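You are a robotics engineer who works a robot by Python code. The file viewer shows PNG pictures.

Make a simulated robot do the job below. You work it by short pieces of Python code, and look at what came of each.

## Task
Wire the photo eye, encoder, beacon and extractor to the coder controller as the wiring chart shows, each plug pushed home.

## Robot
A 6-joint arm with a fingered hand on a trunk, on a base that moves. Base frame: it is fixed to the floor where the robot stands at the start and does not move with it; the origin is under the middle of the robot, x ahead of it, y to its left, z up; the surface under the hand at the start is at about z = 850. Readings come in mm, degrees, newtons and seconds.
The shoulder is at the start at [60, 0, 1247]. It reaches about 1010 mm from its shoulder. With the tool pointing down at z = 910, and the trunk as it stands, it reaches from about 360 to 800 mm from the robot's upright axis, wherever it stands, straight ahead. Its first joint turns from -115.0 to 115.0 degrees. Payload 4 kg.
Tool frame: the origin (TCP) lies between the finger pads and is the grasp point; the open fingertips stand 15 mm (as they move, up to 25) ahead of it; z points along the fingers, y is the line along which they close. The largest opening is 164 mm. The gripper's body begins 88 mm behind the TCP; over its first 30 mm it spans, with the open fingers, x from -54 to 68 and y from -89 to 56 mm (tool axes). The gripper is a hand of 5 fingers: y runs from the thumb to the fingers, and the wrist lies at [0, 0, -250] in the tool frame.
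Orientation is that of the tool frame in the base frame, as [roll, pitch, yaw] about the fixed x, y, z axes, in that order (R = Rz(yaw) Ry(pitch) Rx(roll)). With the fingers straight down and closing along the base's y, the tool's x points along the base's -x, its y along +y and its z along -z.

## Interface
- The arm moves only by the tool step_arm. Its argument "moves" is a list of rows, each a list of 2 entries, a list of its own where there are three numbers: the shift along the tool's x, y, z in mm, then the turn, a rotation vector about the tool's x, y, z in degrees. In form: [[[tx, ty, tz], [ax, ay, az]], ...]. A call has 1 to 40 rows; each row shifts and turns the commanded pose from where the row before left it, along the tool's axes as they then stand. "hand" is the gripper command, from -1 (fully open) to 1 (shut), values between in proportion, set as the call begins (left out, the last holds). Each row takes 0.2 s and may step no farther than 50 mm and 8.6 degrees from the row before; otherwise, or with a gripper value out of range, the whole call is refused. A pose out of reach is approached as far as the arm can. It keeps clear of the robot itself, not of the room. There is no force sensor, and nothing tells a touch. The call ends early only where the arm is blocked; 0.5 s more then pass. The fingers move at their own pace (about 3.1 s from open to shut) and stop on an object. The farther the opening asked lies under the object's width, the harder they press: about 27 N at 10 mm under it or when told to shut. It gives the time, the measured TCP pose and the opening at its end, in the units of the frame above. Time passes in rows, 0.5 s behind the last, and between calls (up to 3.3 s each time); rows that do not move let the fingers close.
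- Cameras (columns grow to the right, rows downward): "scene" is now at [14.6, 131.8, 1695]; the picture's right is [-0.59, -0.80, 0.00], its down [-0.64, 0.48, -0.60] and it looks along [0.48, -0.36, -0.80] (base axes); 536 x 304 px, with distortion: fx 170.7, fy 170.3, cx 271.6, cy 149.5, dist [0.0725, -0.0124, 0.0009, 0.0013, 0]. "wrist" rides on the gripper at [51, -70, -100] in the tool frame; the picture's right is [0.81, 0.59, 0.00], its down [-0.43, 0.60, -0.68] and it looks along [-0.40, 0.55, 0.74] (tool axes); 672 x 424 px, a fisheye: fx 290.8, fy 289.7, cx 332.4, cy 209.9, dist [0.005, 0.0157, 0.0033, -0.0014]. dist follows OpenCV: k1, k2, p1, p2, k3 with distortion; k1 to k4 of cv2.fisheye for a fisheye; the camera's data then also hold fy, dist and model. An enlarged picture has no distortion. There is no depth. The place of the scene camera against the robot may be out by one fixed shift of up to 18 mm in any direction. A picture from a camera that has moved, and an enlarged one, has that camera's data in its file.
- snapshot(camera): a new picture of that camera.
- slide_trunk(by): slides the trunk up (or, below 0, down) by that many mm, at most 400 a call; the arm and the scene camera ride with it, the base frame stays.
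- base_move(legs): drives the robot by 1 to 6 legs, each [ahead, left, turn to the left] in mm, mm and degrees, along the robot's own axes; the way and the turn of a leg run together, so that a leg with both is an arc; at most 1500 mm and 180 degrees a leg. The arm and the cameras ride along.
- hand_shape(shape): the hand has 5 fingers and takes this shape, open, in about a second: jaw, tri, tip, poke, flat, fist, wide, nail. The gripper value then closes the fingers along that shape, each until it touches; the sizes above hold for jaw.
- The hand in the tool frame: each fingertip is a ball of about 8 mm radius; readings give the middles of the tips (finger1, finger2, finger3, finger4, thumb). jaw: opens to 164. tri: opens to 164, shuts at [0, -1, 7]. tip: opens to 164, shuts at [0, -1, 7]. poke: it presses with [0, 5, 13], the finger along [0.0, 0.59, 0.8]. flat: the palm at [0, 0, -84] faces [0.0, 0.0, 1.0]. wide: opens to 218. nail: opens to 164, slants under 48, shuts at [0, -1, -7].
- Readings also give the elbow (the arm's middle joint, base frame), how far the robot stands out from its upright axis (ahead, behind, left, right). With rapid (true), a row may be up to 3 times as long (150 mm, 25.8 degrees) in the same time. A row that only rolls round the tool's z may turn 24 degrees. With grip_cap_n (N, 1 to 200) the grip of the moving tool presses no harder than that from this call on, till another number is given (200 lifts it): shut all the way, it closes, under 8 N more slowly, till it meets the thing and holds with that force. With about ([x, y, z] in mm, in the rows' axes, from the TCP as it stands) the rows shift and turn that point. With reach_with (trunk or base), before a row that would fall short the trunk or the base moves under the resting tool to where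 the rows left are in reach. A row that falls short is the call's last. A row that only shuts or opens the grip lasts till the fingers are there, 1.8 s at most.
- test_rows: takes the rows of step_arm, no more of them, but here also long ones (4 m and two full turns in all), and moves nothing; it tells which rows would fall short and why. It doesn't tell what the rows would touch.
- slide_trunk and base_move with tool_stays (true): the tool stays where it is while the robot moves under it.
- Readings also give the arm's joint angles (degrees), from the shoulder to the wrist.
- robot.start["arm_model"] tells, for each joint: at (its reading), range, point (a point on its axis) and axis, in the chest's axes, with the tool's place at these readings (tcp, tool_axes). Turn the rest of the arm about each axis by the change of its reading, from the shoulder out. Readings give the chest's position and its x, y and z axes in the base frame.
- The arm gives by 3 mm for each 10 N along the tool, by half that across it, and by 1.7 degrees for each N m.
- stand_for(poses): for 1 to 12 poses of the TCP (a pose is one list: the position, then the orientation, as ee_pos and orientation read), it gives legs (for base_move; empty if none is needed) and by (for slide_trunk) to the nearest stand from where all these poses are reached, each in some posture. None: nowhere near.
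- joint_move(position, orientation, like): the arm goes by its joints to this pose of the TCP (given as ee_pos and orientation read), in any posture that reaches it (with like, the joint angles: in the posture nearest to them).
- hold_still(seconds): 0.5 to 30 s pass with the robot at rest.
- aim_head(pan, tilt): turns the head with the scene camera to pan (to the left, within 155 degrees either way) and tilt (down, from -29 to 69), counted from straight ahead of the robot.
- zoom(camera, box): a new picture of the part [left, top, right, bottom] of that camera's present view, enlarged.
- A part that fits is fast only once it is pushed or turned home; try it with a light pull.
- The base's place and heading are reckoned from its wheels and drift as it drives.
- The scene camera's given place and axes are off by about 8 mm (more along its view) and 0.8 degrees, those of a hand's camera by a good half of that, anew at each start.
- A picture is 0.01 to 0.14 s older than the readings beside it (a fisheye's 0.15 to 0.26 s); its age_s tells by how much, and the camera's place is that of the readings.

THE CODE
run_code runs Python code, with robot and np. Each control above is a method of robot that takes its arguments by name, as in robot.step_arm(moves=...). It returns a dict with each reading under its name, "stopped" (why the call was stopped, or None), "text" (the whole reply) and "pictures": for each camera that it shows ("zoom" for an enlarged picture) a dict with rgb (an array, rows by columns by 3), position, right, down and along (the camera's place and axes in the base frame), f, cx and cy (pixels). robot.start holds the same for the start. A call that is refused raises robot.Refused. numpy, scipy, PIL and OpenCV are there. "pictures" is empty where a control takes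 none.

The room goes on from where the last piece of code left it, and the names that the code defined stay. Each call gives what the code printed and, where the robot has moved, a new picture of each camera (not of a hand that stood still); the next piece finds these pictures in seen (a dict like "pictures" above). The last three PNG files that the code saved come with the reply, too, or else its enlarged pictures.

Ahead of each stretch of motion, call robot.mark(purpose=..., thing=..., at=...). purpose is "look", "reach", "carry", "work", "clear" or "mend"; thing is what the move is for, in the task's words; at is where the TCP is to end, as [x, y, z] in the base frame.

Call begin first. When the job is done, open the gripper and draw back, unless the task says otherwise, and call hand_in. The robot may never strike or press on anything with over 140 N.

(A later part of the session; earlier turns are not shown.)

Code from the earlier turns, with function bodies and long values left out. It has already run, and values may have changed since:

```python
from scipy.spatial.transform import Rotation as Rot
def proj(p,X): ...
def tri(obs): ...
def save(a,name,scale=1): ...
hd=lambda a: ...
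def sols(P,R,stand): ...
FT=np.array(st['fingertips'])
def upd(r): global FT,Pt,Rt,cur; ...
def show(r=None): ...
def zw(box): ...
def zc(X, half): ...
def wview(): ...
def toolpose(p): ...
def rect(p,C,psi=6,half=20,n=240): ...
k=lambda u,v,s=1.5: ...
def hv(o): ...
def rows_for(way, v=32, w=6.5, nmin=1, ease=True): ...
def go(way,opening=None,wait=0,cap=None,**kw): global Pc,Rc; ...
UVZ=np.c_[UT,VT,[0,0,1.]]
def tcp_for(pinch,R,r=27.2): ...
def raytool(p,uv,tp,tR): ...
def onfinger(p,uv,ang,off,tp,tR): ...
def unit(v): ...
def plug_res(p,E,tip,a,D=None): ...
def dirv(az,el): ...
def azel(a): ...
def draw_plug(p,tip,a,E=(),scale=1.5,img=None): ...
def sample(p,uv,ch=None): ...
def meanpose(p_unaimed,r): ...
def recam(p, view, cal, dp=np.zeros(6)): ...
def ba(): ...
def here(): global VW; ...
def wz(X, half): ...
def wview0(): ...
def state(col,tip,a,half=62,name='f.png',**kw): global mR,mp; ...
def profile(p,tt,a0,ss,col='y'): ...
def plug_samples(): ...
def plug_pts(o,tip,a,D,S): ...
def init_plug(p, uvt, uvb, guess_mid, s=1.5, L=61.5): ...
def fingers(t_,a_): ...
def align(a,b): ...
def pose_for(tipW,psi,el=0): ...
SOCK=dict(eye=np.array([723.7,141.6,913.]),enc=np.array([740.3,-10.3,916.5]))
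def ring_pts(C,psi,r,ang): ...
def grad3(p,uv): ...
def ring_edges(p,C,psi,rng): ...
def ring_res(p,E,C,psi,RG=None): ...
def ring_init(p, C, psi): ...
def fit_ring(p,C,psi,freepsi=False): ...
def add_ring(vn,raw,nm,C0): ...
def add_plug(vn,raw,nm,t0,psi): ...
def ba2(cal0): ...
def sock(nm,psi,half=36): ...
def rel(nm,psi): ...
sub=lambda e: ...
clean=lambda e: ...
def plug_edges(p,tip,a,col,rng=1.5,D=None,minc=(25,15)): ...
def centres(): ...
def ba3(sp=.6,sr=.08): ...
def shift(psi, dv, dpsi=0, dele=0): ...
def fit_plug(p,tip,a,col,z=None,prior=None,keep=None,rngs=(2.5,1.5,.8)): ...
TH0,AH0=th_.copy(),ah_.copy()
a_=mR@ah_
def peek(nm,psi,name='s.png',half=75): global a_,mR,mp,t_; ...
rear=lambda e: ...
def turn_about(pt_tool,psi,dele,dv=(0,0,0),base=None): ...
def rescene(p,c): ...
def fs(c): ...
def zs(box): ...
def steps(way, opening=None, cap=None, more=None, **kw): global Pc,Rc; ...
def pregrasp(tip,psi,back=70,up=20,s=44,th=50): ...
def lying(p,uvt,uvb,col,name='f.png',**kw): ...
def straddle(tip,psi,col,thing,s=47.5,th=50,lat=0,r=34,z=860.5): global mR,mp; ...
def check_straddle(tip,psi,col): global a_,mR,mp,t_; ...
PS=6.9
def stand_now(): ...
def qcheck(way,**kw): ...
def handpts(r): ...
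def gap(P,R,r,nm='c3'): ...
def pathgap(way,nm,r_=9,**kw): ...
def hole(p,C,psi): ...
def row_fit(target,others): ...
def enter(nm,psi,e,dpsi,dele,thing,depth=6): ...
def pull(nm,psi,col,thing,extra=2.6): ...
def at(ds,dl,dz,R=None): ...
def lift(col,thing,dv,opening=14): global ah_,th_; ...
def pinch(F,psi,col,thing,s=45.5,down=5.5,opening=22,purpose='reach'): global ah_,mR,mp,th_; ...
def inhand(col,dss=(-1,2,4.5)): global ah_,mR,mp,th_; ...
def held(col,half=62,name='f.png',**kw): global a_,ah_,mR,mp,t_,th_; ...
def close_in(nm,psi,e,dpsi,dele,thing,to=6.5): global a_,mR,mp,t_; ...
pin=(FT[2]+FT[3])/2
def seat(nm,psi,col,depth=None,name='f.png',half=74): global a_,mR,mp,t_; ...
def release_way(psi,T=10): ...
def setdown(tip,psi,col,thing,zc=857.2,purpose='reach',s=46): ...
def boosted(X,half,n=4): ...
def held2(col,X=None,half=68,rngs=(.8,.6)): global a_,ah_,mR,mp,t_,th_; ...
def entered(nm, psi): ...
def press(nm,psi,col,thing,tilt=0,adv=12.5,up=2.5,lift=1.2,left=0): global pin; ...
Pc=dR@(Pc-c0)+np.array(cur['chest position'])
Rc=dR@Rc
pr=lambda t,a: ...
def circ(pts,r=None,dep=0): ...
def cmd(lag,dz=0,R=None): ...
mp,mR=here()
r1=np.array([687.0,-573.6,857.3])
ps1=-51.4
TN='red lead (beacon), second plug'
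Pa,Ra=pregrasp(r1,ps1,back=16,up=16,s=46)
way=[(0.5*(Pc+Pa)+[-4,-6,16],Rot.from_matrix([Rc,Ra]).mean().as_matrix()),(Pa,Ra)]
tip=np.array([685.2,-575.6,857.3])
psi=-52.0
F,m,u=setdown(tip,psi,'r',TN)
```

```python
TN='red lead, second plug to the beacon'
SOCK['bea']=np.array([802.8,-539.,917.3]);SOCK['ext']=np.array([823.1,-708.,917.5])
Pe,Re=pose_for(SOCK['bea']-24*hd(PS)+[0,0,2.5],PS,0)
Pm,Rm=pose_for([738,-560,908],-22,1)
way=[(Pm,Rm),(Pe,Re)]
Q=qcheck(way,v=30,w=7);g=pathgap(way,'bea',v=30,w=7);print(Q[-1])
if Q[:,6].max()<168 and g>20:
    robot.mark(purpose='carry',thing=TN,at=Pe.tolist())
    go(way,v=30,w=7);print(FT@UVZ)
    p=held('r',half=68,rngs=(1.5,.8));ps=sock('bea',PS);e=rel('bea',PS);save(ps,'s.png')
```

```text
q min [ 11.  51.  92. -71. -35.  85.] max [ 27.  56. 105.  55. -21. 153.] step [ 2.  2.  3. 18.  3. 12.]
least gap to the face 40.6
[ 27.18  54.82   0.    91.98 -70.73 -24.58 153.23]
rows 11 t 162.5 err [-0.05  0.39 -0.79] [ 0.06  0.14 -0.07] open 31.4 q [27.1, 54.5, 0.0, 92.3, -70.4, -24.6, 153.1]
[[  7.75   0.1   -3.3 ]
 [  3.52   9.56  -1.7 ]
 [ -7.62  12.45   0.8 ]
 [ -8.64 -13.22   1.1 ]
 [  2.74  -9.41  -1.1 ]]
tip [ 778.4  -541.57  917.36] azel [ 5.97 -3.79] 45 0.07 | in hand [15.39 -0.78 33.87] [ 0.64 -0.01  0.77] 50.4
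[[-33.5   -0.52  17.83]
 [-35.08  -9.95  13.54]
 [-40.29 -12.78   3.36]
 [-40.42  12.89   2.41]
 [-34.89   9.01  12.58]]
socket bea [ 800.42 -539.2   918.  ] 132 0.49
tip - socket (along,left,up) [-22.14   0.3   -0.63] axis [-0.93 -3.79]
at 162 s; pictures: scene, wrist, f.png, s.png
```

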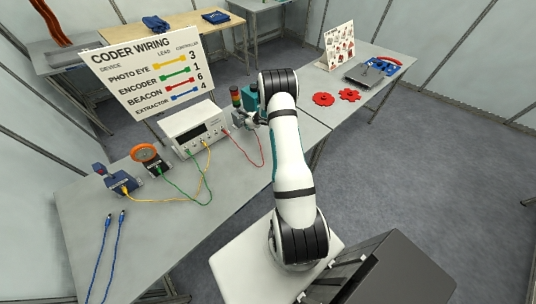

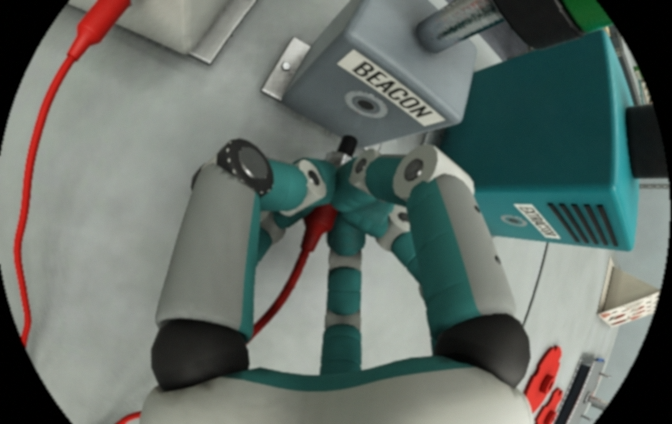

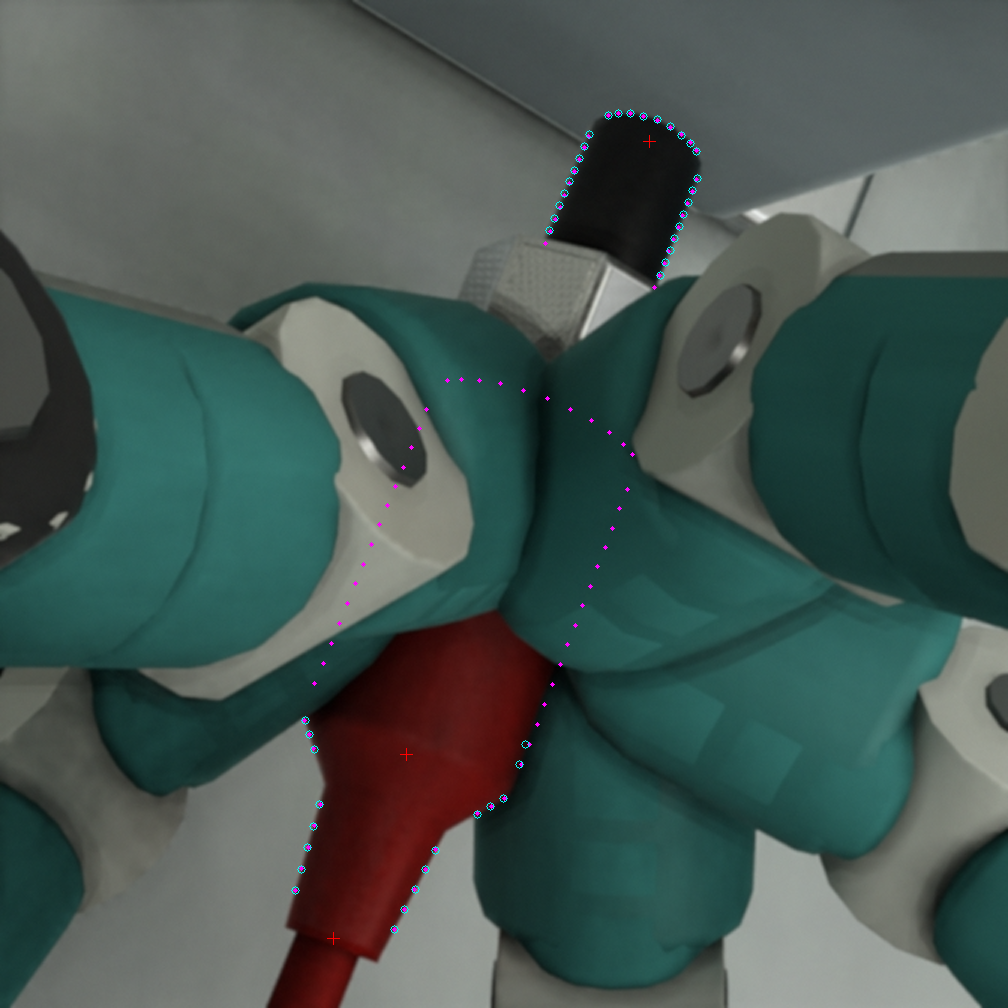

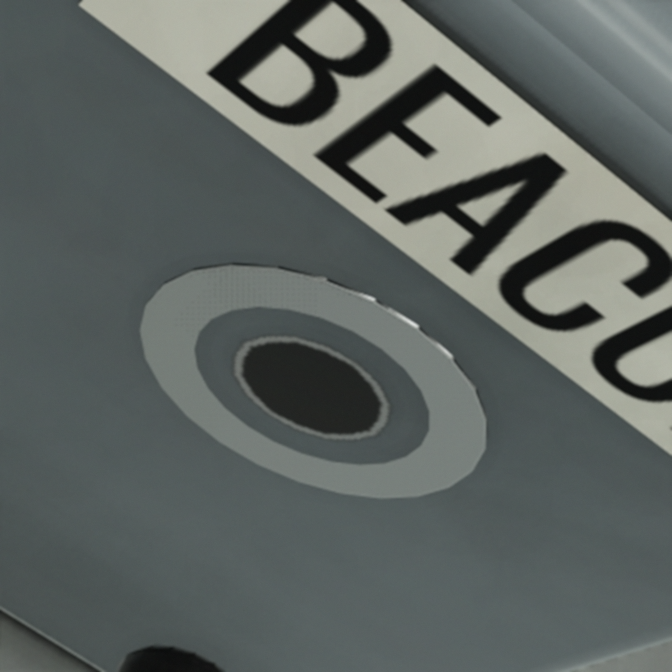

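```python
BS=np.c_[hd(PS),hd(PS+90),[0,0,1]]
for i in range(2):
    p=wz(SOCK['bea'],36);C,ps_,E,sd=fit_ring(p,SOCK['bea'],PS,freepsi=True);print('free',C,round(ps_,2),len(E),round(sd,2))
hh=hole(p,SOCK['bea'],PS);print('hole r',hh[1])
p1,C1=V_bea;h1=hole(p1,C1,PS);print(h1[1])
print('tri',tri([(p,hh[0]),(p1,h1[0])]))
pe=wz(SOCK['ext'],24);Ce,ps_,E,sd=fit_ring(pe,SOCK['ext'],PS);print('ext',Ce,len(E),sd)
V_ext2=(pe,Ce);print('tri ext',tri([(pe,proj(pe,Ce)[0]),(V_ext[0],proj(V_ext[0],V_ext[1])[0])]))
pb=wz(SOCK['bea']+[0,0,5],80);save(pb,'s.png',1.5)
save(rect(pb,SOCK['bea'],PS,half=45,n=900),'f.png')
```

```text
free [ 800.66 -539.25  917.66] 6.68 132 0.41
free [ 800.66 -539.25  917.66] 6.68 132 0.41
hole r 4.981756583133747
4.933440817129229
tri (array([ 802.86, -539.86,  915.65]), array([0.76, 0.76]))
ext [ 820.29 -707.88  917.97] 132 0.3831032691096362
tri ext (array([ 824.48, -713.6 ,  914.66]), array([1.26, 1.26]))
at 162 s; pictures: s.png, f.png
```

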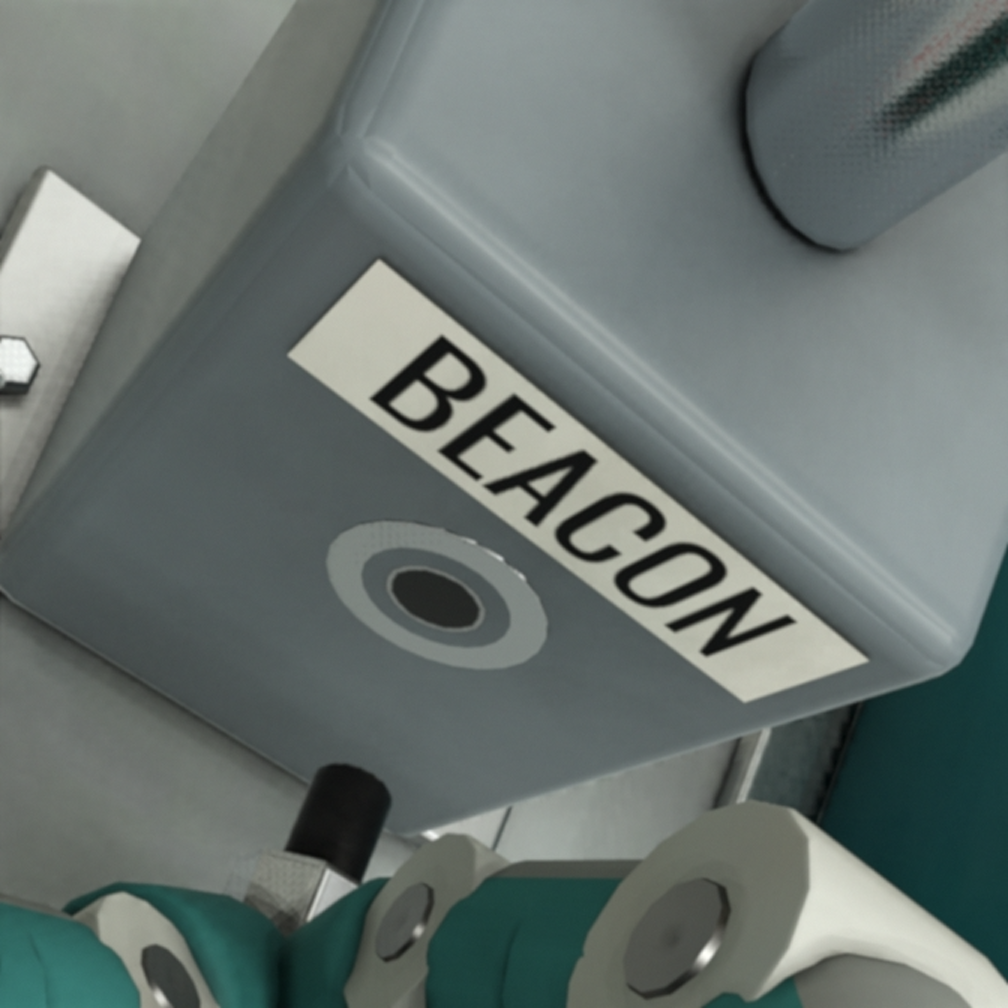

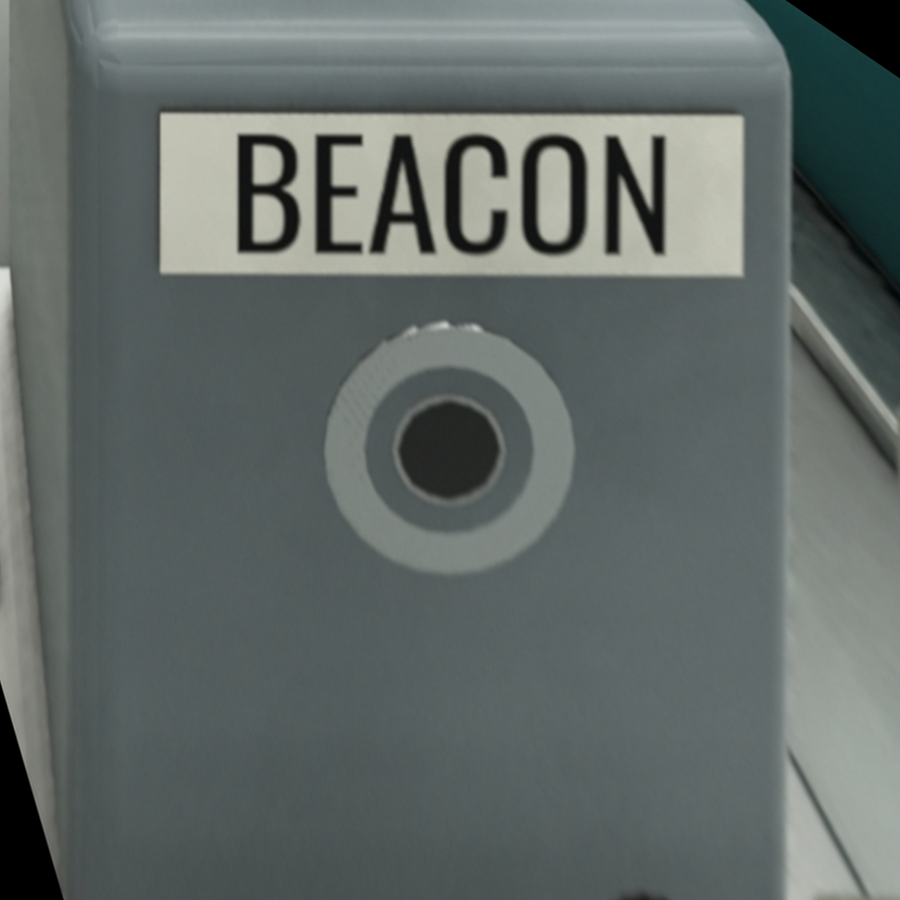

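```python
SOCK['bea']=np.array([800.6,-539.25,917.75]);PB=6.7
held2('r');e=rel('bea',PB)
az,el=azel(a_)
e=close_in('bea',PB,e,PB-az,-el*.85,TN,to=8)
p=held('r',half=68,rngs=(1.2,.8));ps=sock('bea',PB);e=rel('bea',PB);save(ps,'s.png')
```

```text
48 0 0.1 in hand [15.48 -0.81 33.77] [ 0.65 -0.02  0.76] 49.6
[[-40.29 -12.6    3.77]
 [-40.3   13.08   2.83]]
tip - socket (along,left,up) [-22.32   0.31  -0.25] axis [-0.42 -3.02]
rows 5 t 163.8 err [ 0.15  1.15 -1.85] [-0.02 -0.17  0.01] open 31.4 q [26.9, 56.6, 0.0, 90.3, -66.3, -26.8, 149.1]
tip - socket (along,left,up) [-6.69  0.48 -0.74] axis [ 0.1  -0.13]
tip [ 793.97 -539.59  916.83] azel [ 6.52 -0.42] 45 0.075 | in hand [15.39 -0.76 33.93] [ 0.64 -0.01  0.76] 49.9
[[-33.4   -0.47  18.15]
 [-35.01  -9.91  13.88]
 [-40.31 -12.74   3.75]
 [-39.86  12.38   1.93]
 [-34.83   9.06  12.91]]
socket bea [ 802.31 -538.92  917.29] 132 0.48
tip - socket (along,left,up) [-8.36  0.3  -0.45] axis [-0.18 -0.42]
at 164 s; pictures: scene, wrist, f.png, s.png
```

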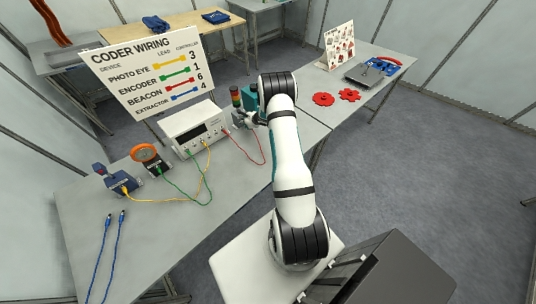

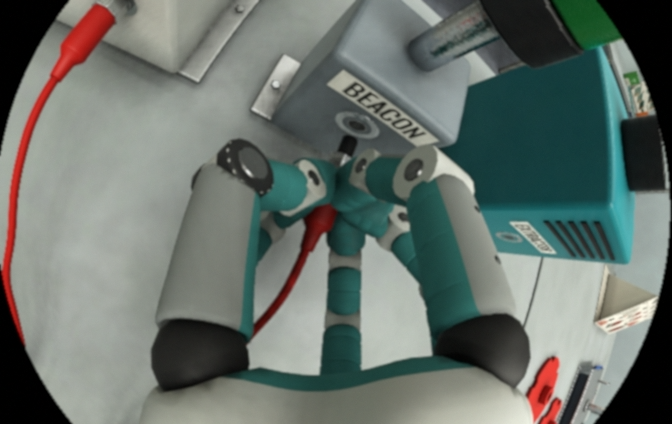

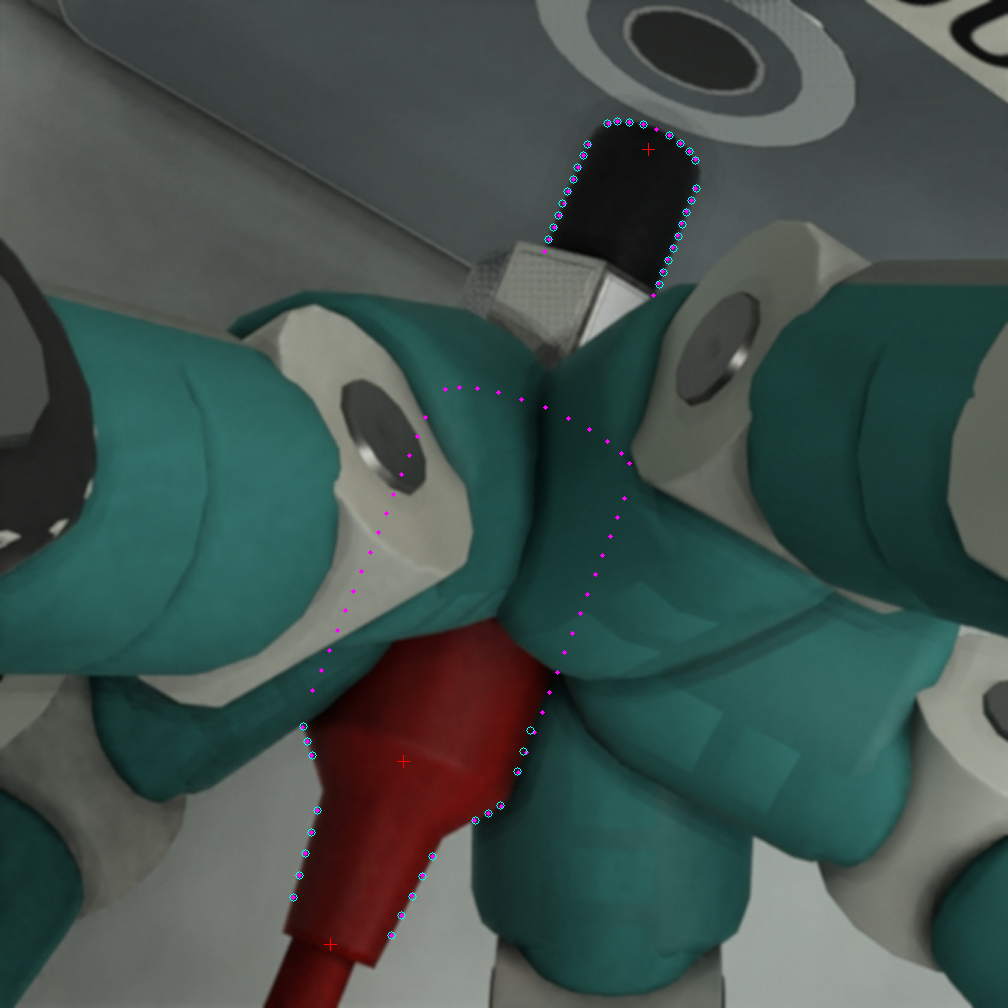

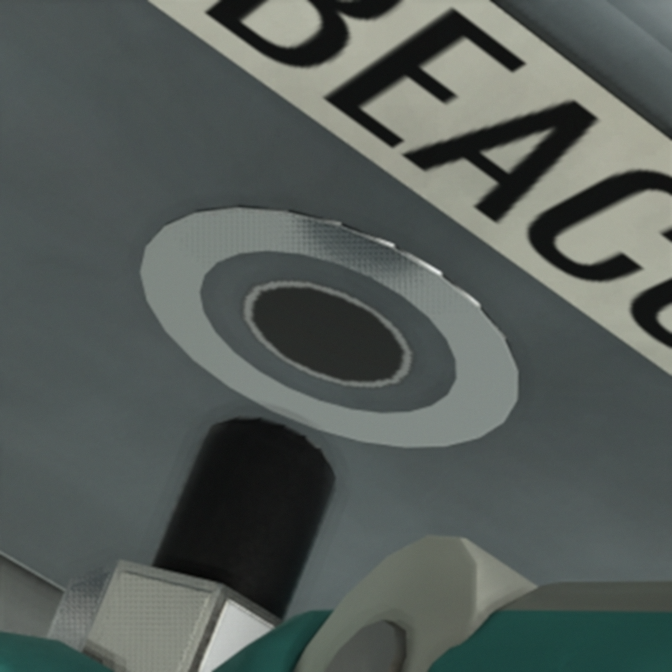

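```python
B_=np.c_[hd(PB),hd(PB+90),[0,0,1]]
p=enter('bea',PB,e+[0,0,-.4],0.15,0.3,TN);print(entered('bea',PB),(Pc-mp)@B_)
p=boosted(SOCK['bea']-4*hd(PB),26);save(p,'f.png',1.5)
```

```text
rows 7 t 165.6 err [ 0.49  0.47 -0.82] [0.01 0.11 0.03] open 31.3 q [26.2, 57.7, 0.0, 87.5, -68.9, -25.7, 152.6]
[[  7.75   0.1   -3.3 ]
 [  3.52   9.56  -1.7 ]
 [ -7.62  12.45   0.8 ]
 [ -8.92 -12.68   2.1 ]
 [  2.74  -9.41  -1.1 ]]
tip - socket (along,left,up) [ 5.51 -0.54  1.11] axis [-0.12 -0.47]
True [-0.08 -0.51  1.23]
at 166 s; pictures: scene, wrist, s.png, f.png
```

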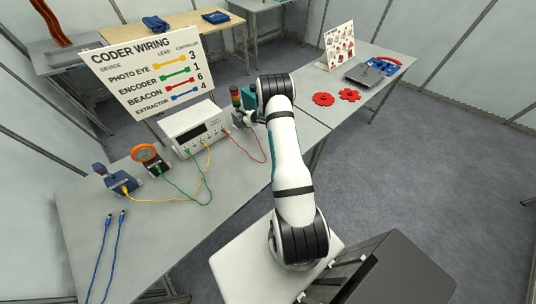

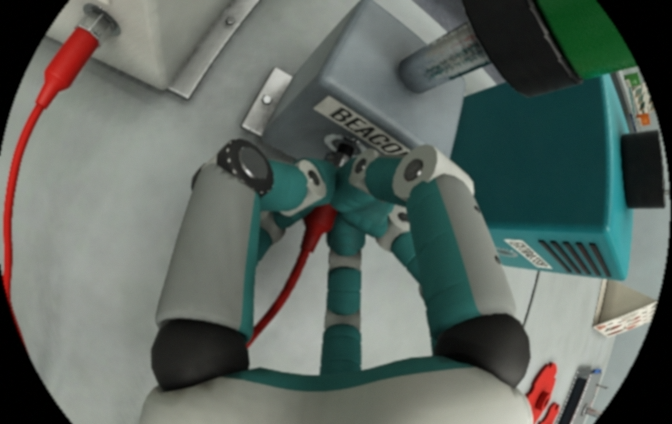

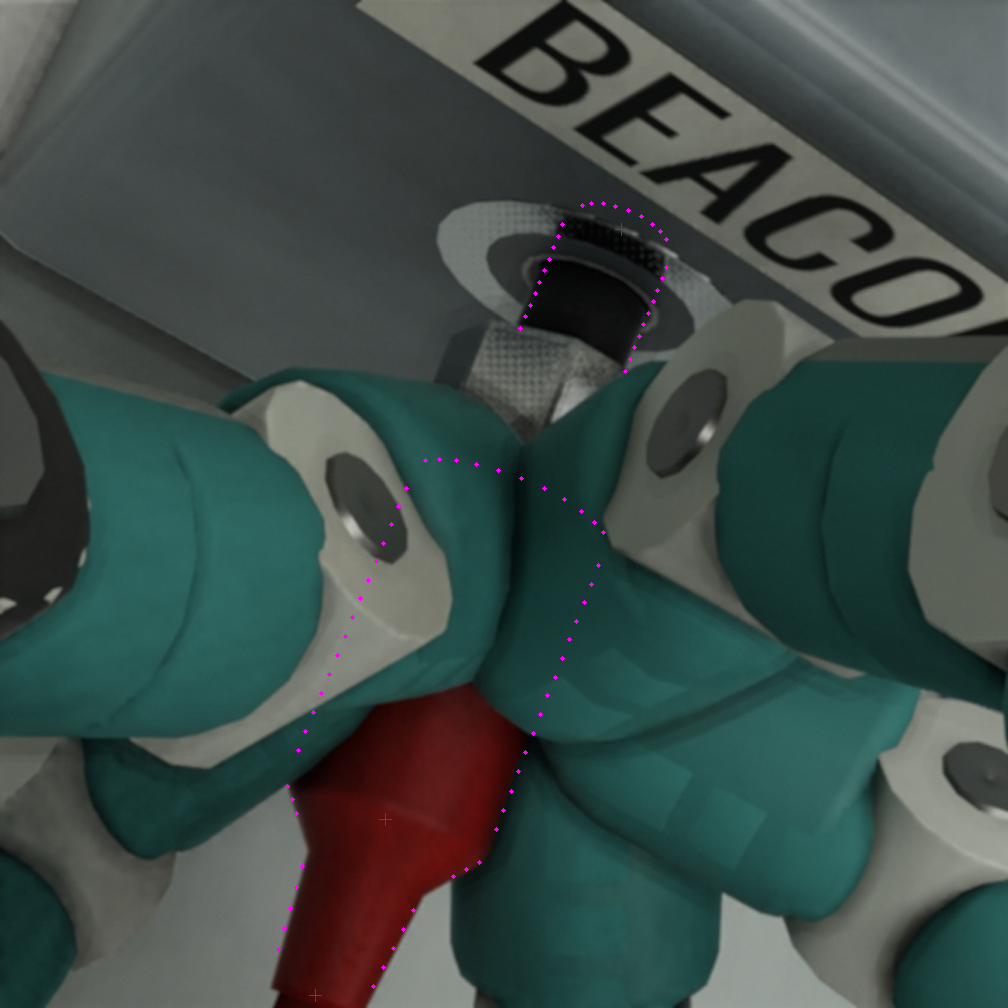

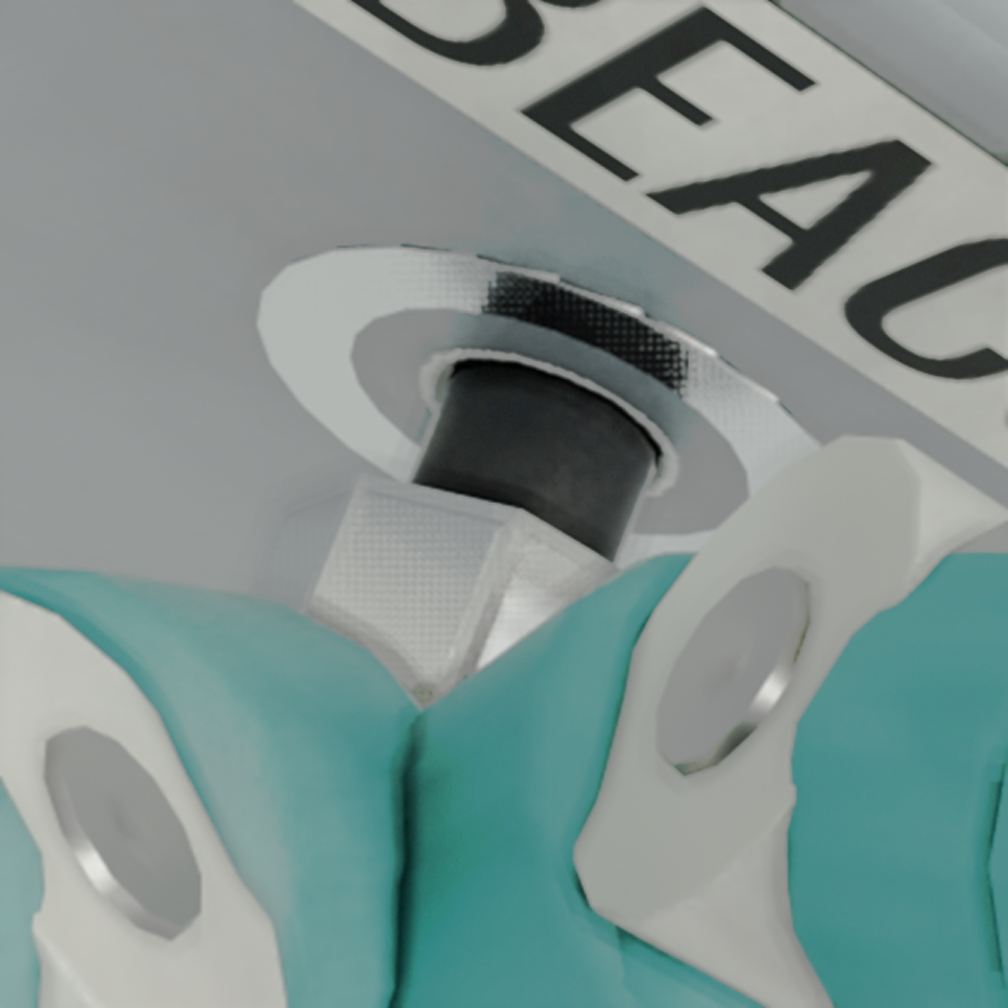

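```python
H,e=press('bea',PB,'r',TN,up=2.0,lift=.7,adv=12.5)
p=boosted(SOCK['bea']-4*hd(PB),26);save(p,'s.png',1.5);print((mp-Pc)@B_)
```

```text
rows 6 t 166.9 err [-4.93  0.61 -3.12] [-0.01  0.65 -0.29] open 30.7 q [25.6, 58.4, 0.0, 85.6, -71.1, -24.7, 155.5]
21 0.1 tip - socket (along,left,up) [11.1   0.24 -0.13] axis [ 0.59 -1.81]
rigid depth 11.8 lag 6.0
[[-34.47  -0.37  17.49]
 [-36.21  -9.49  13.75]
 [-39.88 -12.67   4.3 ]
 [-39.01  12.46   2.52]
 [-34.21   9.04  13.57]]
[-6.03  0.86 -3.72]
at 167 s; pictures: scene, wrist, f.png, s.png
```

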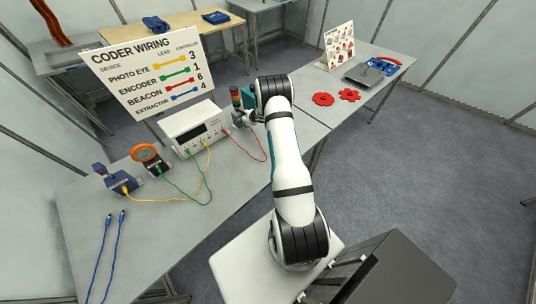

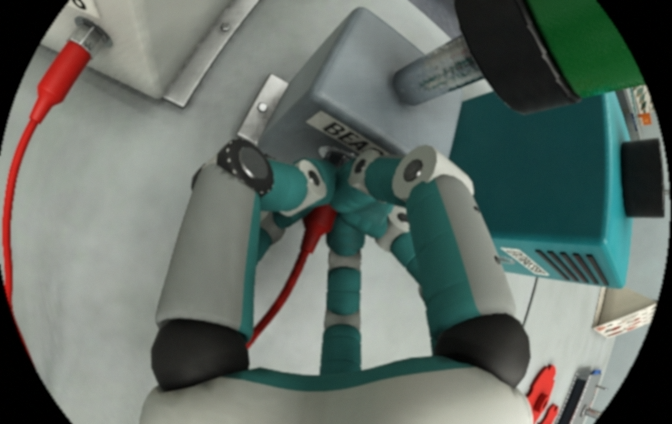

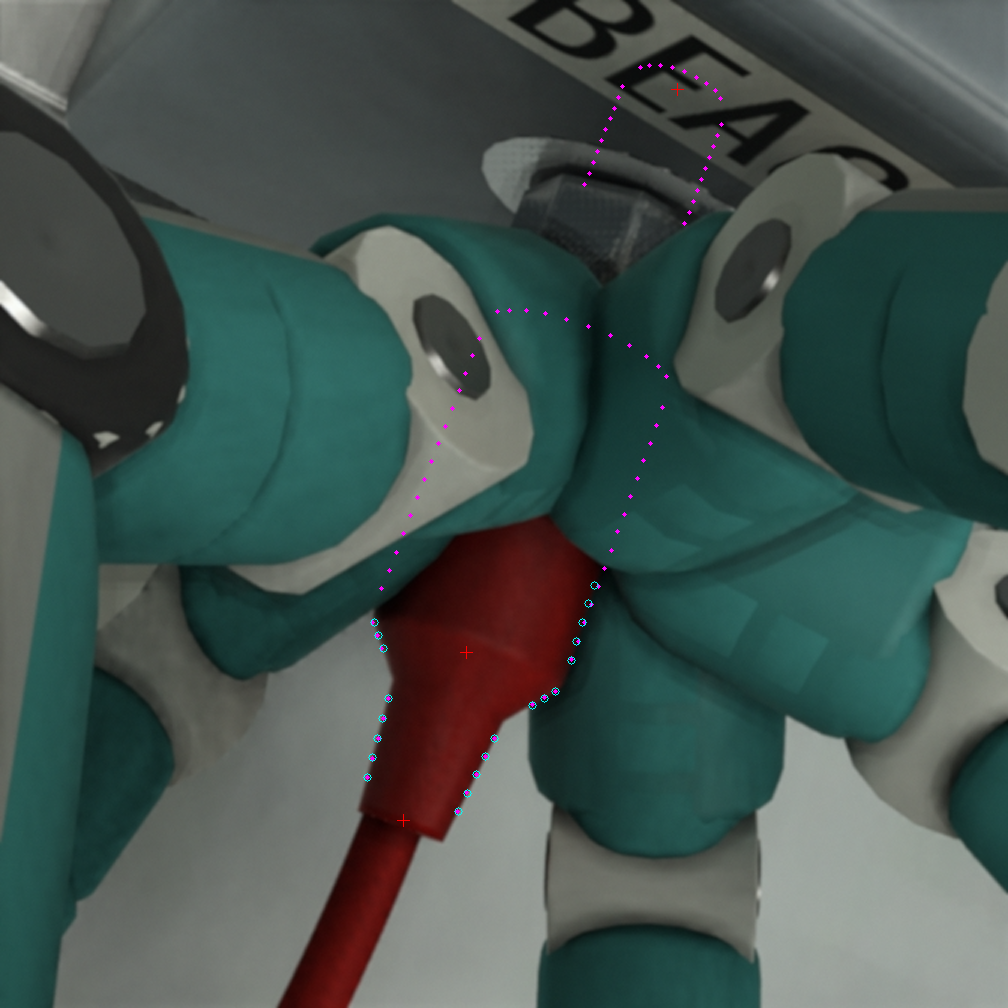

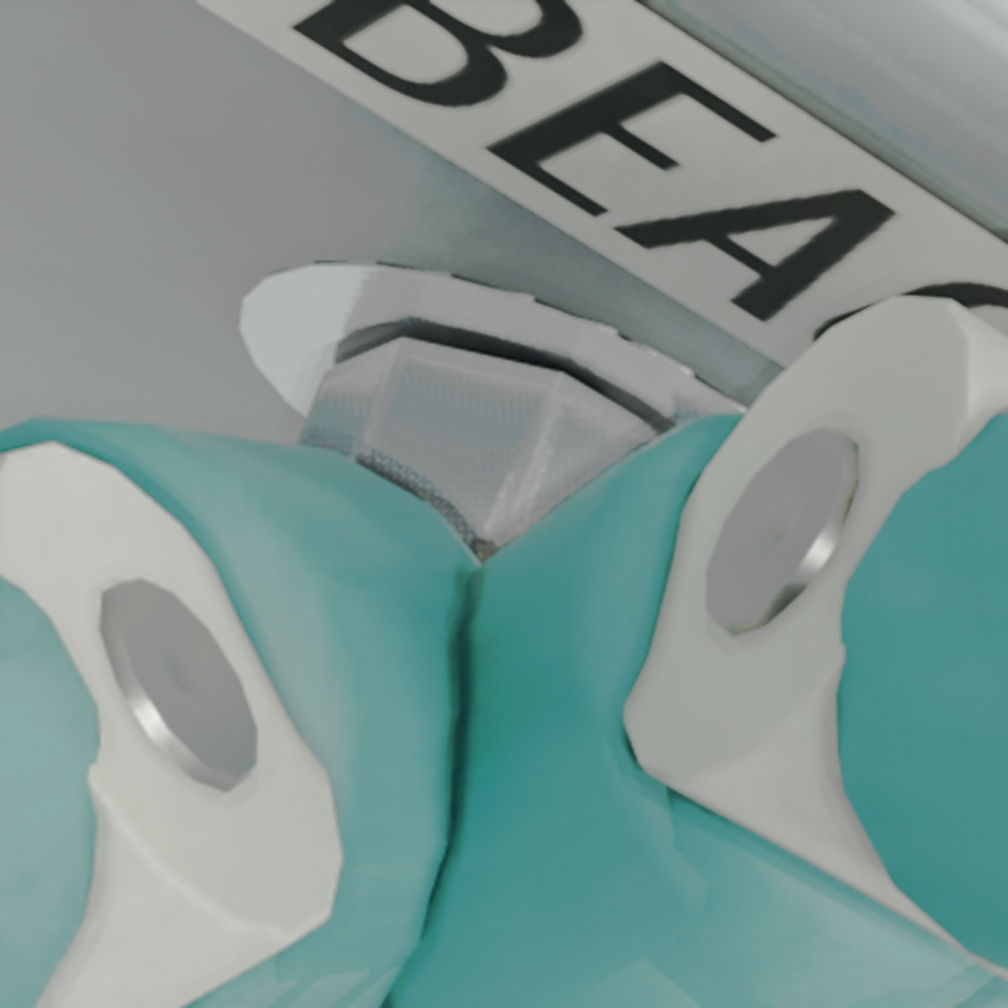

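```python
way=[turn_about(pin,PB,0,(2.0*a,0.3*a,-2.5*b)) for a,b in[(.3,.5),(.7,1),(1,1)]]
robot.mark(purpose='work',thing=TN,at=way[-1][0].tolist());steps(way)
H,e=seat('bea',PB,'r')
p=boosted(SOCK['bea']-4*hd(PB),26);save(p,'s.png',1.5);print((mp-Pc)@B_)
```

```text
rows 3 t 167.8 err [-6.78  0.18 -0.92] [ 0.02  0.53 -0.21] open 31.2 q [25.6, 58.6, 0.0, 85.4, -70.9, -24.6, 155.4]
22 0.11 tip - socket (along,left,up) [10.99  0.34 -0.3 ] axis [ 0.25 -1.08]
rigid depth 12.0 lag 7.9
[[-34.01  -0.57  17.82]
 [-35.73  -9.7   14.11]
 [-39.5  -12.9    4.69]
 [-38.62  13.77   3.71]
 [-33.85   8.84  13.9 ]]
[-7.9   0.65 -1.5 ]
at 168 s; pictures: scene, wrist, f.png, s.png
```

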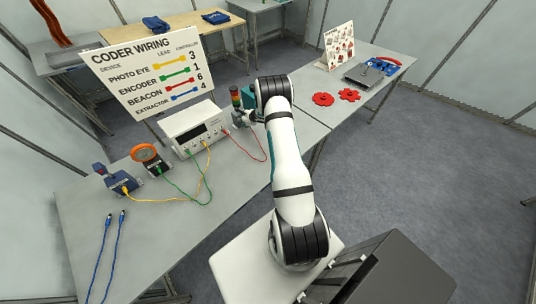

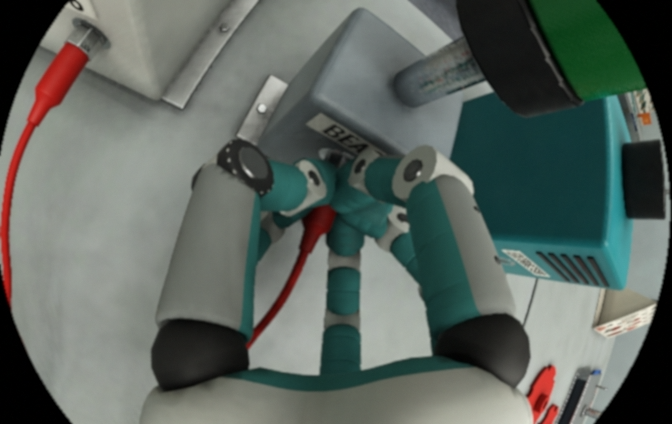

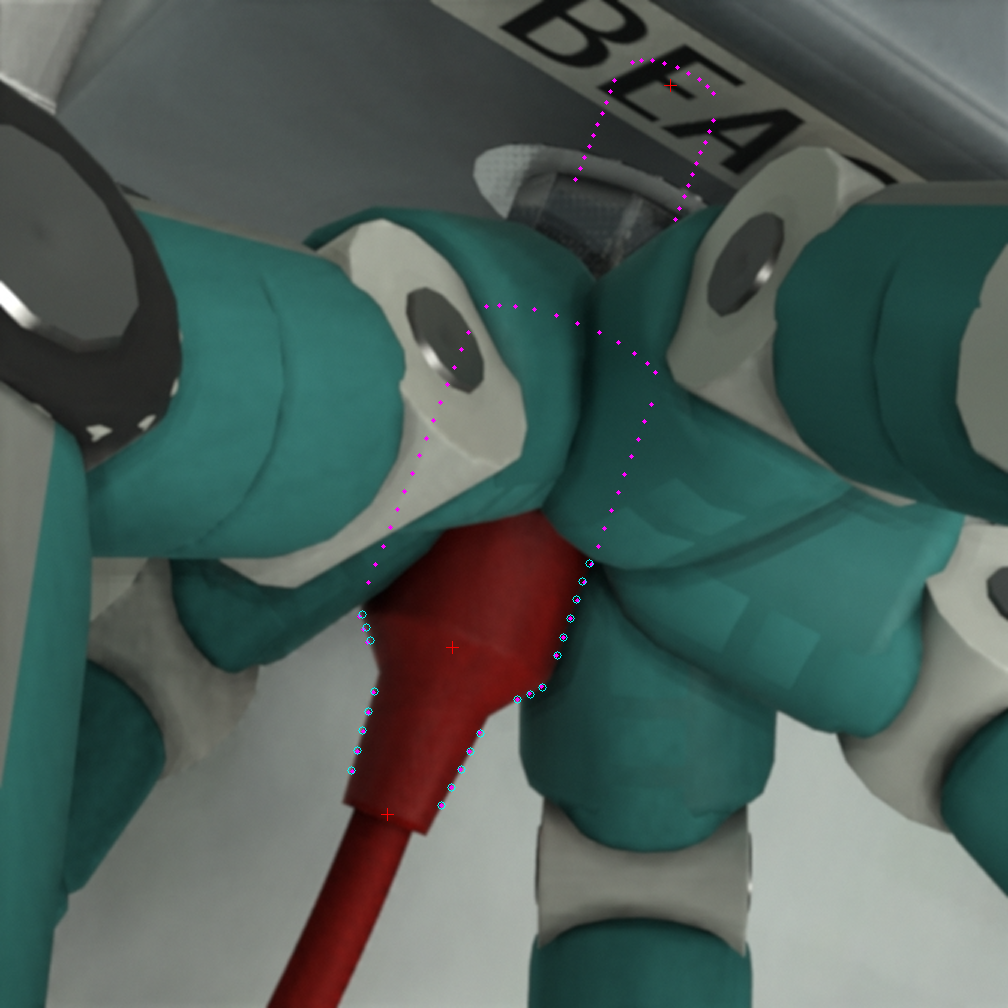

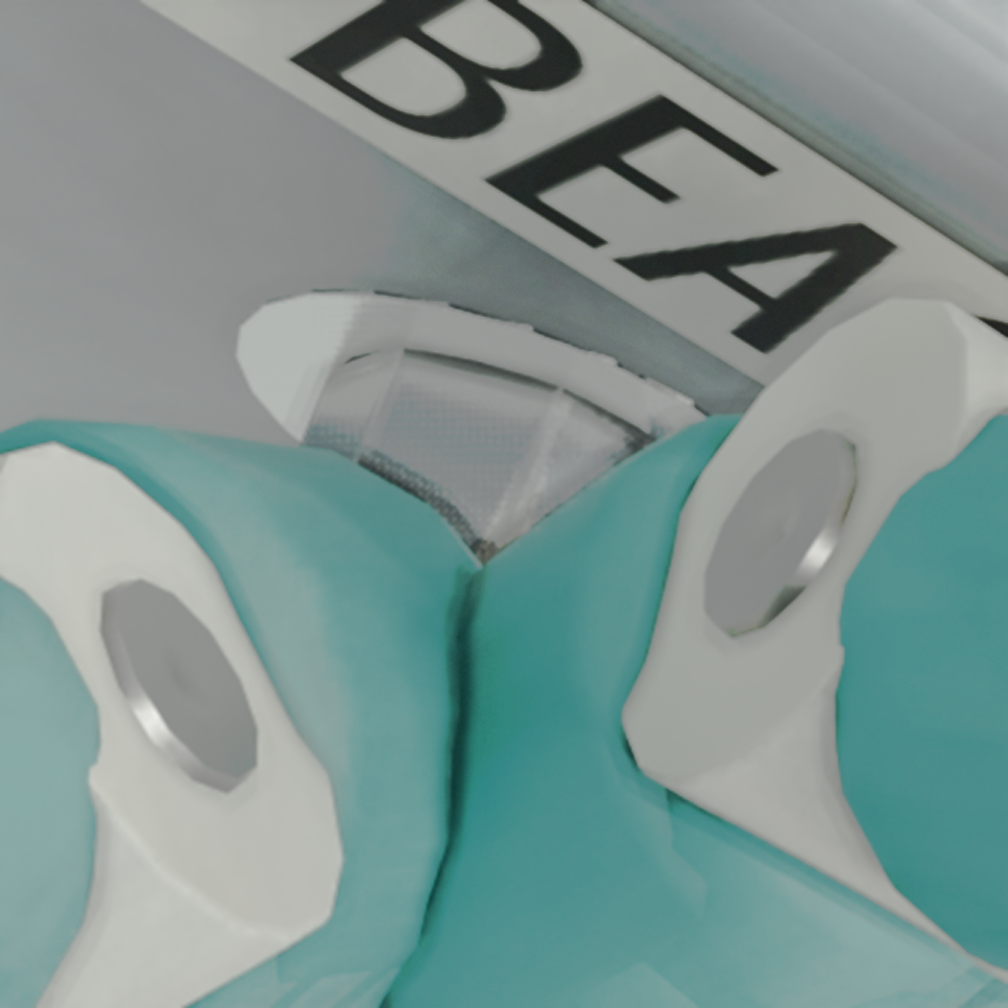

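```python
H,e=pull('bea',PB,'r',TN+' (light pull)',extra=3.2)
p=boosted(SOCK['bea']-4*hd(PB),26);save(p,'s.png',1.5);print((mp-Pc)@B_)
```

```text
rows 3 t 168.8 err [3.35 0.58 0.18] [-0.03  0.01 -0.07] open 30.6 q [25.9, 58.1, 0.0, 86.6, -68.8, -25.6, 152.9]
21 0.1 tip - socket (along,left,up) [11.49 -0.08 -0.12] axis [-0.1  -0.82]
rigid depth 11.7 lag -2.8
[[-33.54  -0.74  17.99]
 [-36.52  -9.53  14.05]
 [-40.21 -12.78   4.62]
 [-39.54  13.9    3.6 ]
 [-34.78   9.02  13.82]]
[ 2.8   0.62 -0.73]
at 169 s; pictures: scene, wrist, f.png, s.png
```

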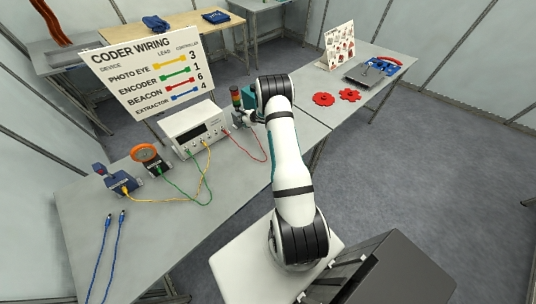

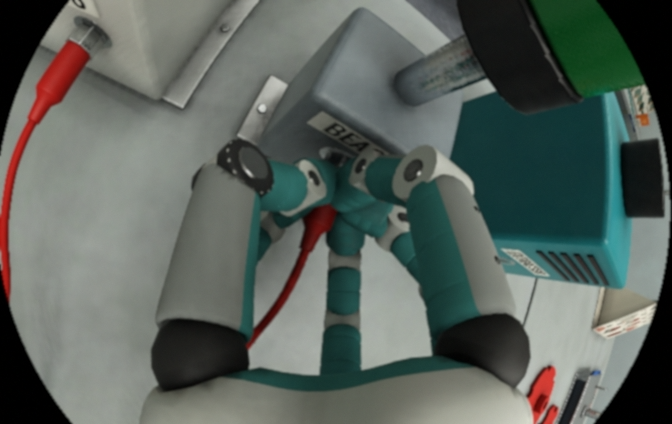

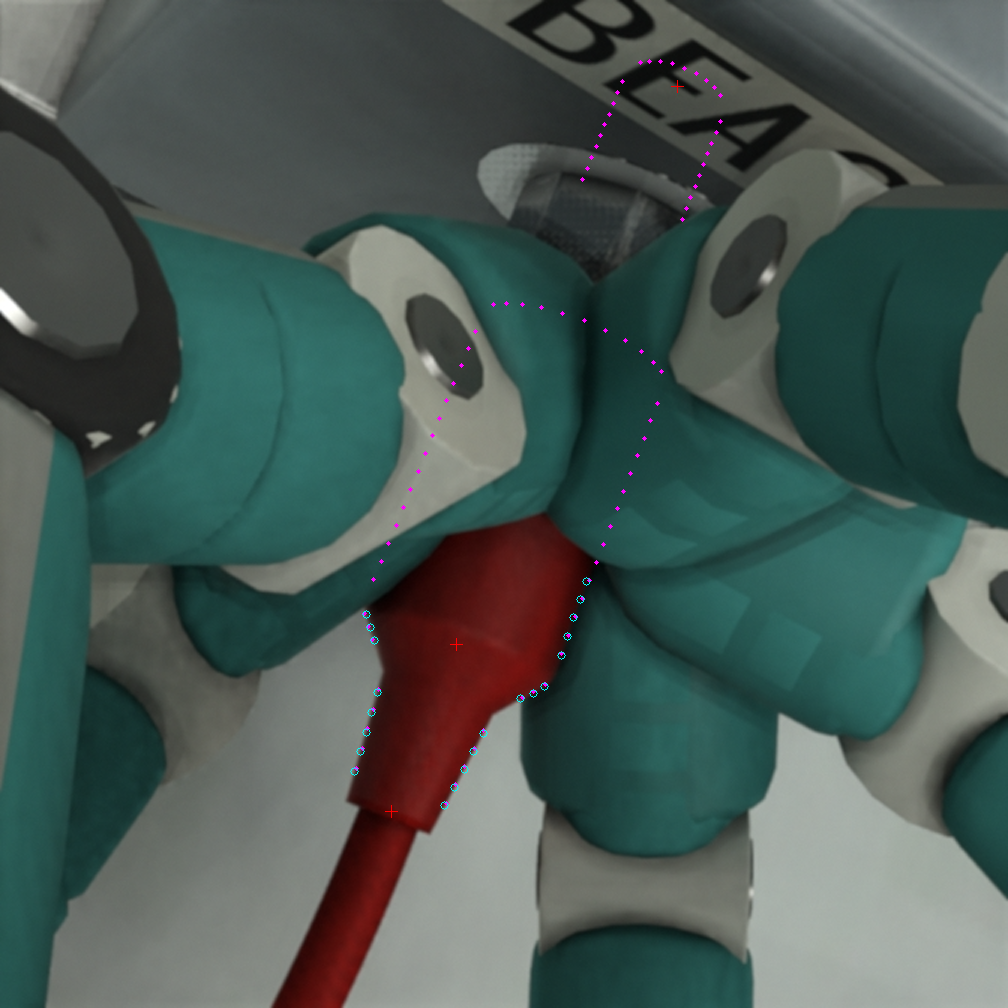

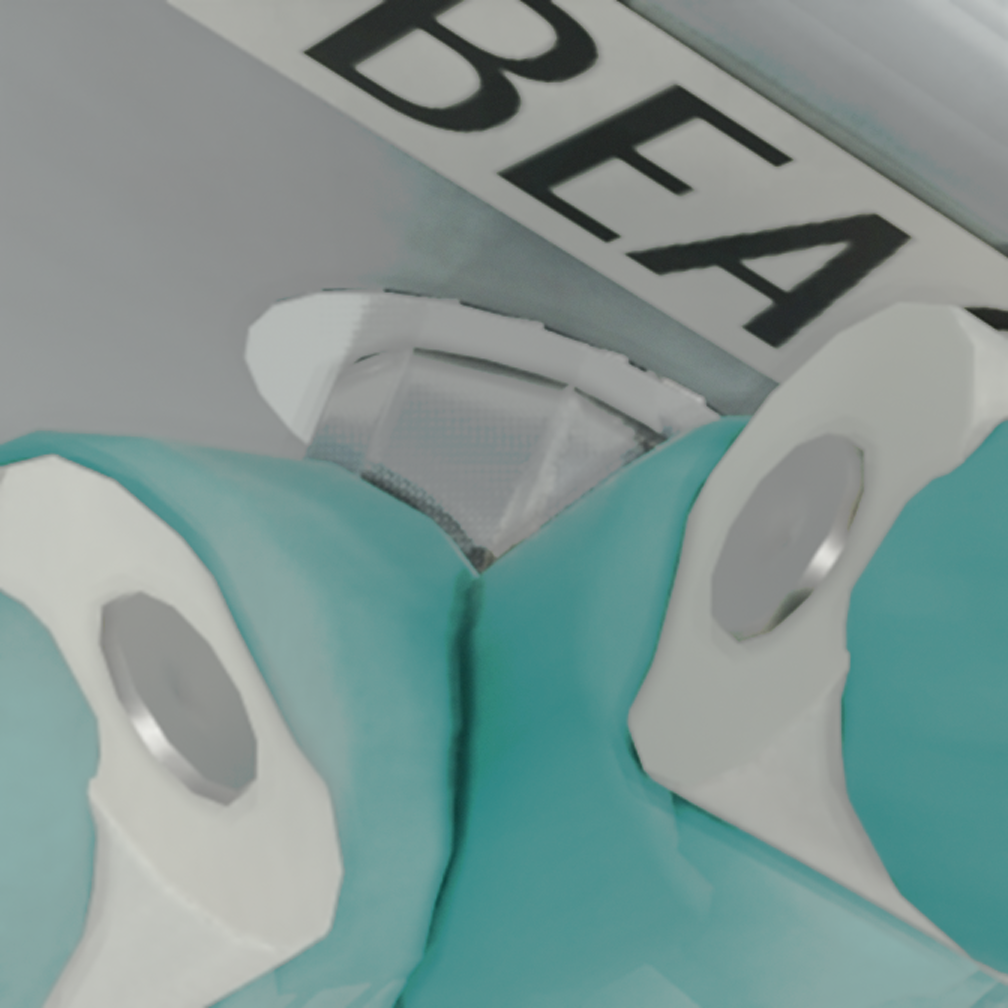

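```python
way=release_way(PB);print([gap(P,R,34,'bea')[0] for P,R in way])
robot.mark(purpose='clear',thing='red lead, plug in the beacon',at=way[-1][0].tolist());steps(way,opening=52)
mp,mR=here();p=wz(SOCK['bea']-15*hd(PB),40);save(p,'s.png',1.5)
s=zs([40,150,230,304]);save(s,'f.png',2);SB=s
```

```text
[np.float64(-9.1), np.float64(-5.2), np.float64(1.5), np.float64(11.5), np.float64(26.1), np.float64(44.2)]
rows 6 t 170.5 err [-0.52  1.   -2.2 ] [-0.17 -0.23 -0.09] open 51.9 q [29.6, 47.8, 0.0, 100.9, -61.3, -32.3, 142.2]
at 170 s; pictures: scene, wrist, s.png, f.png
```

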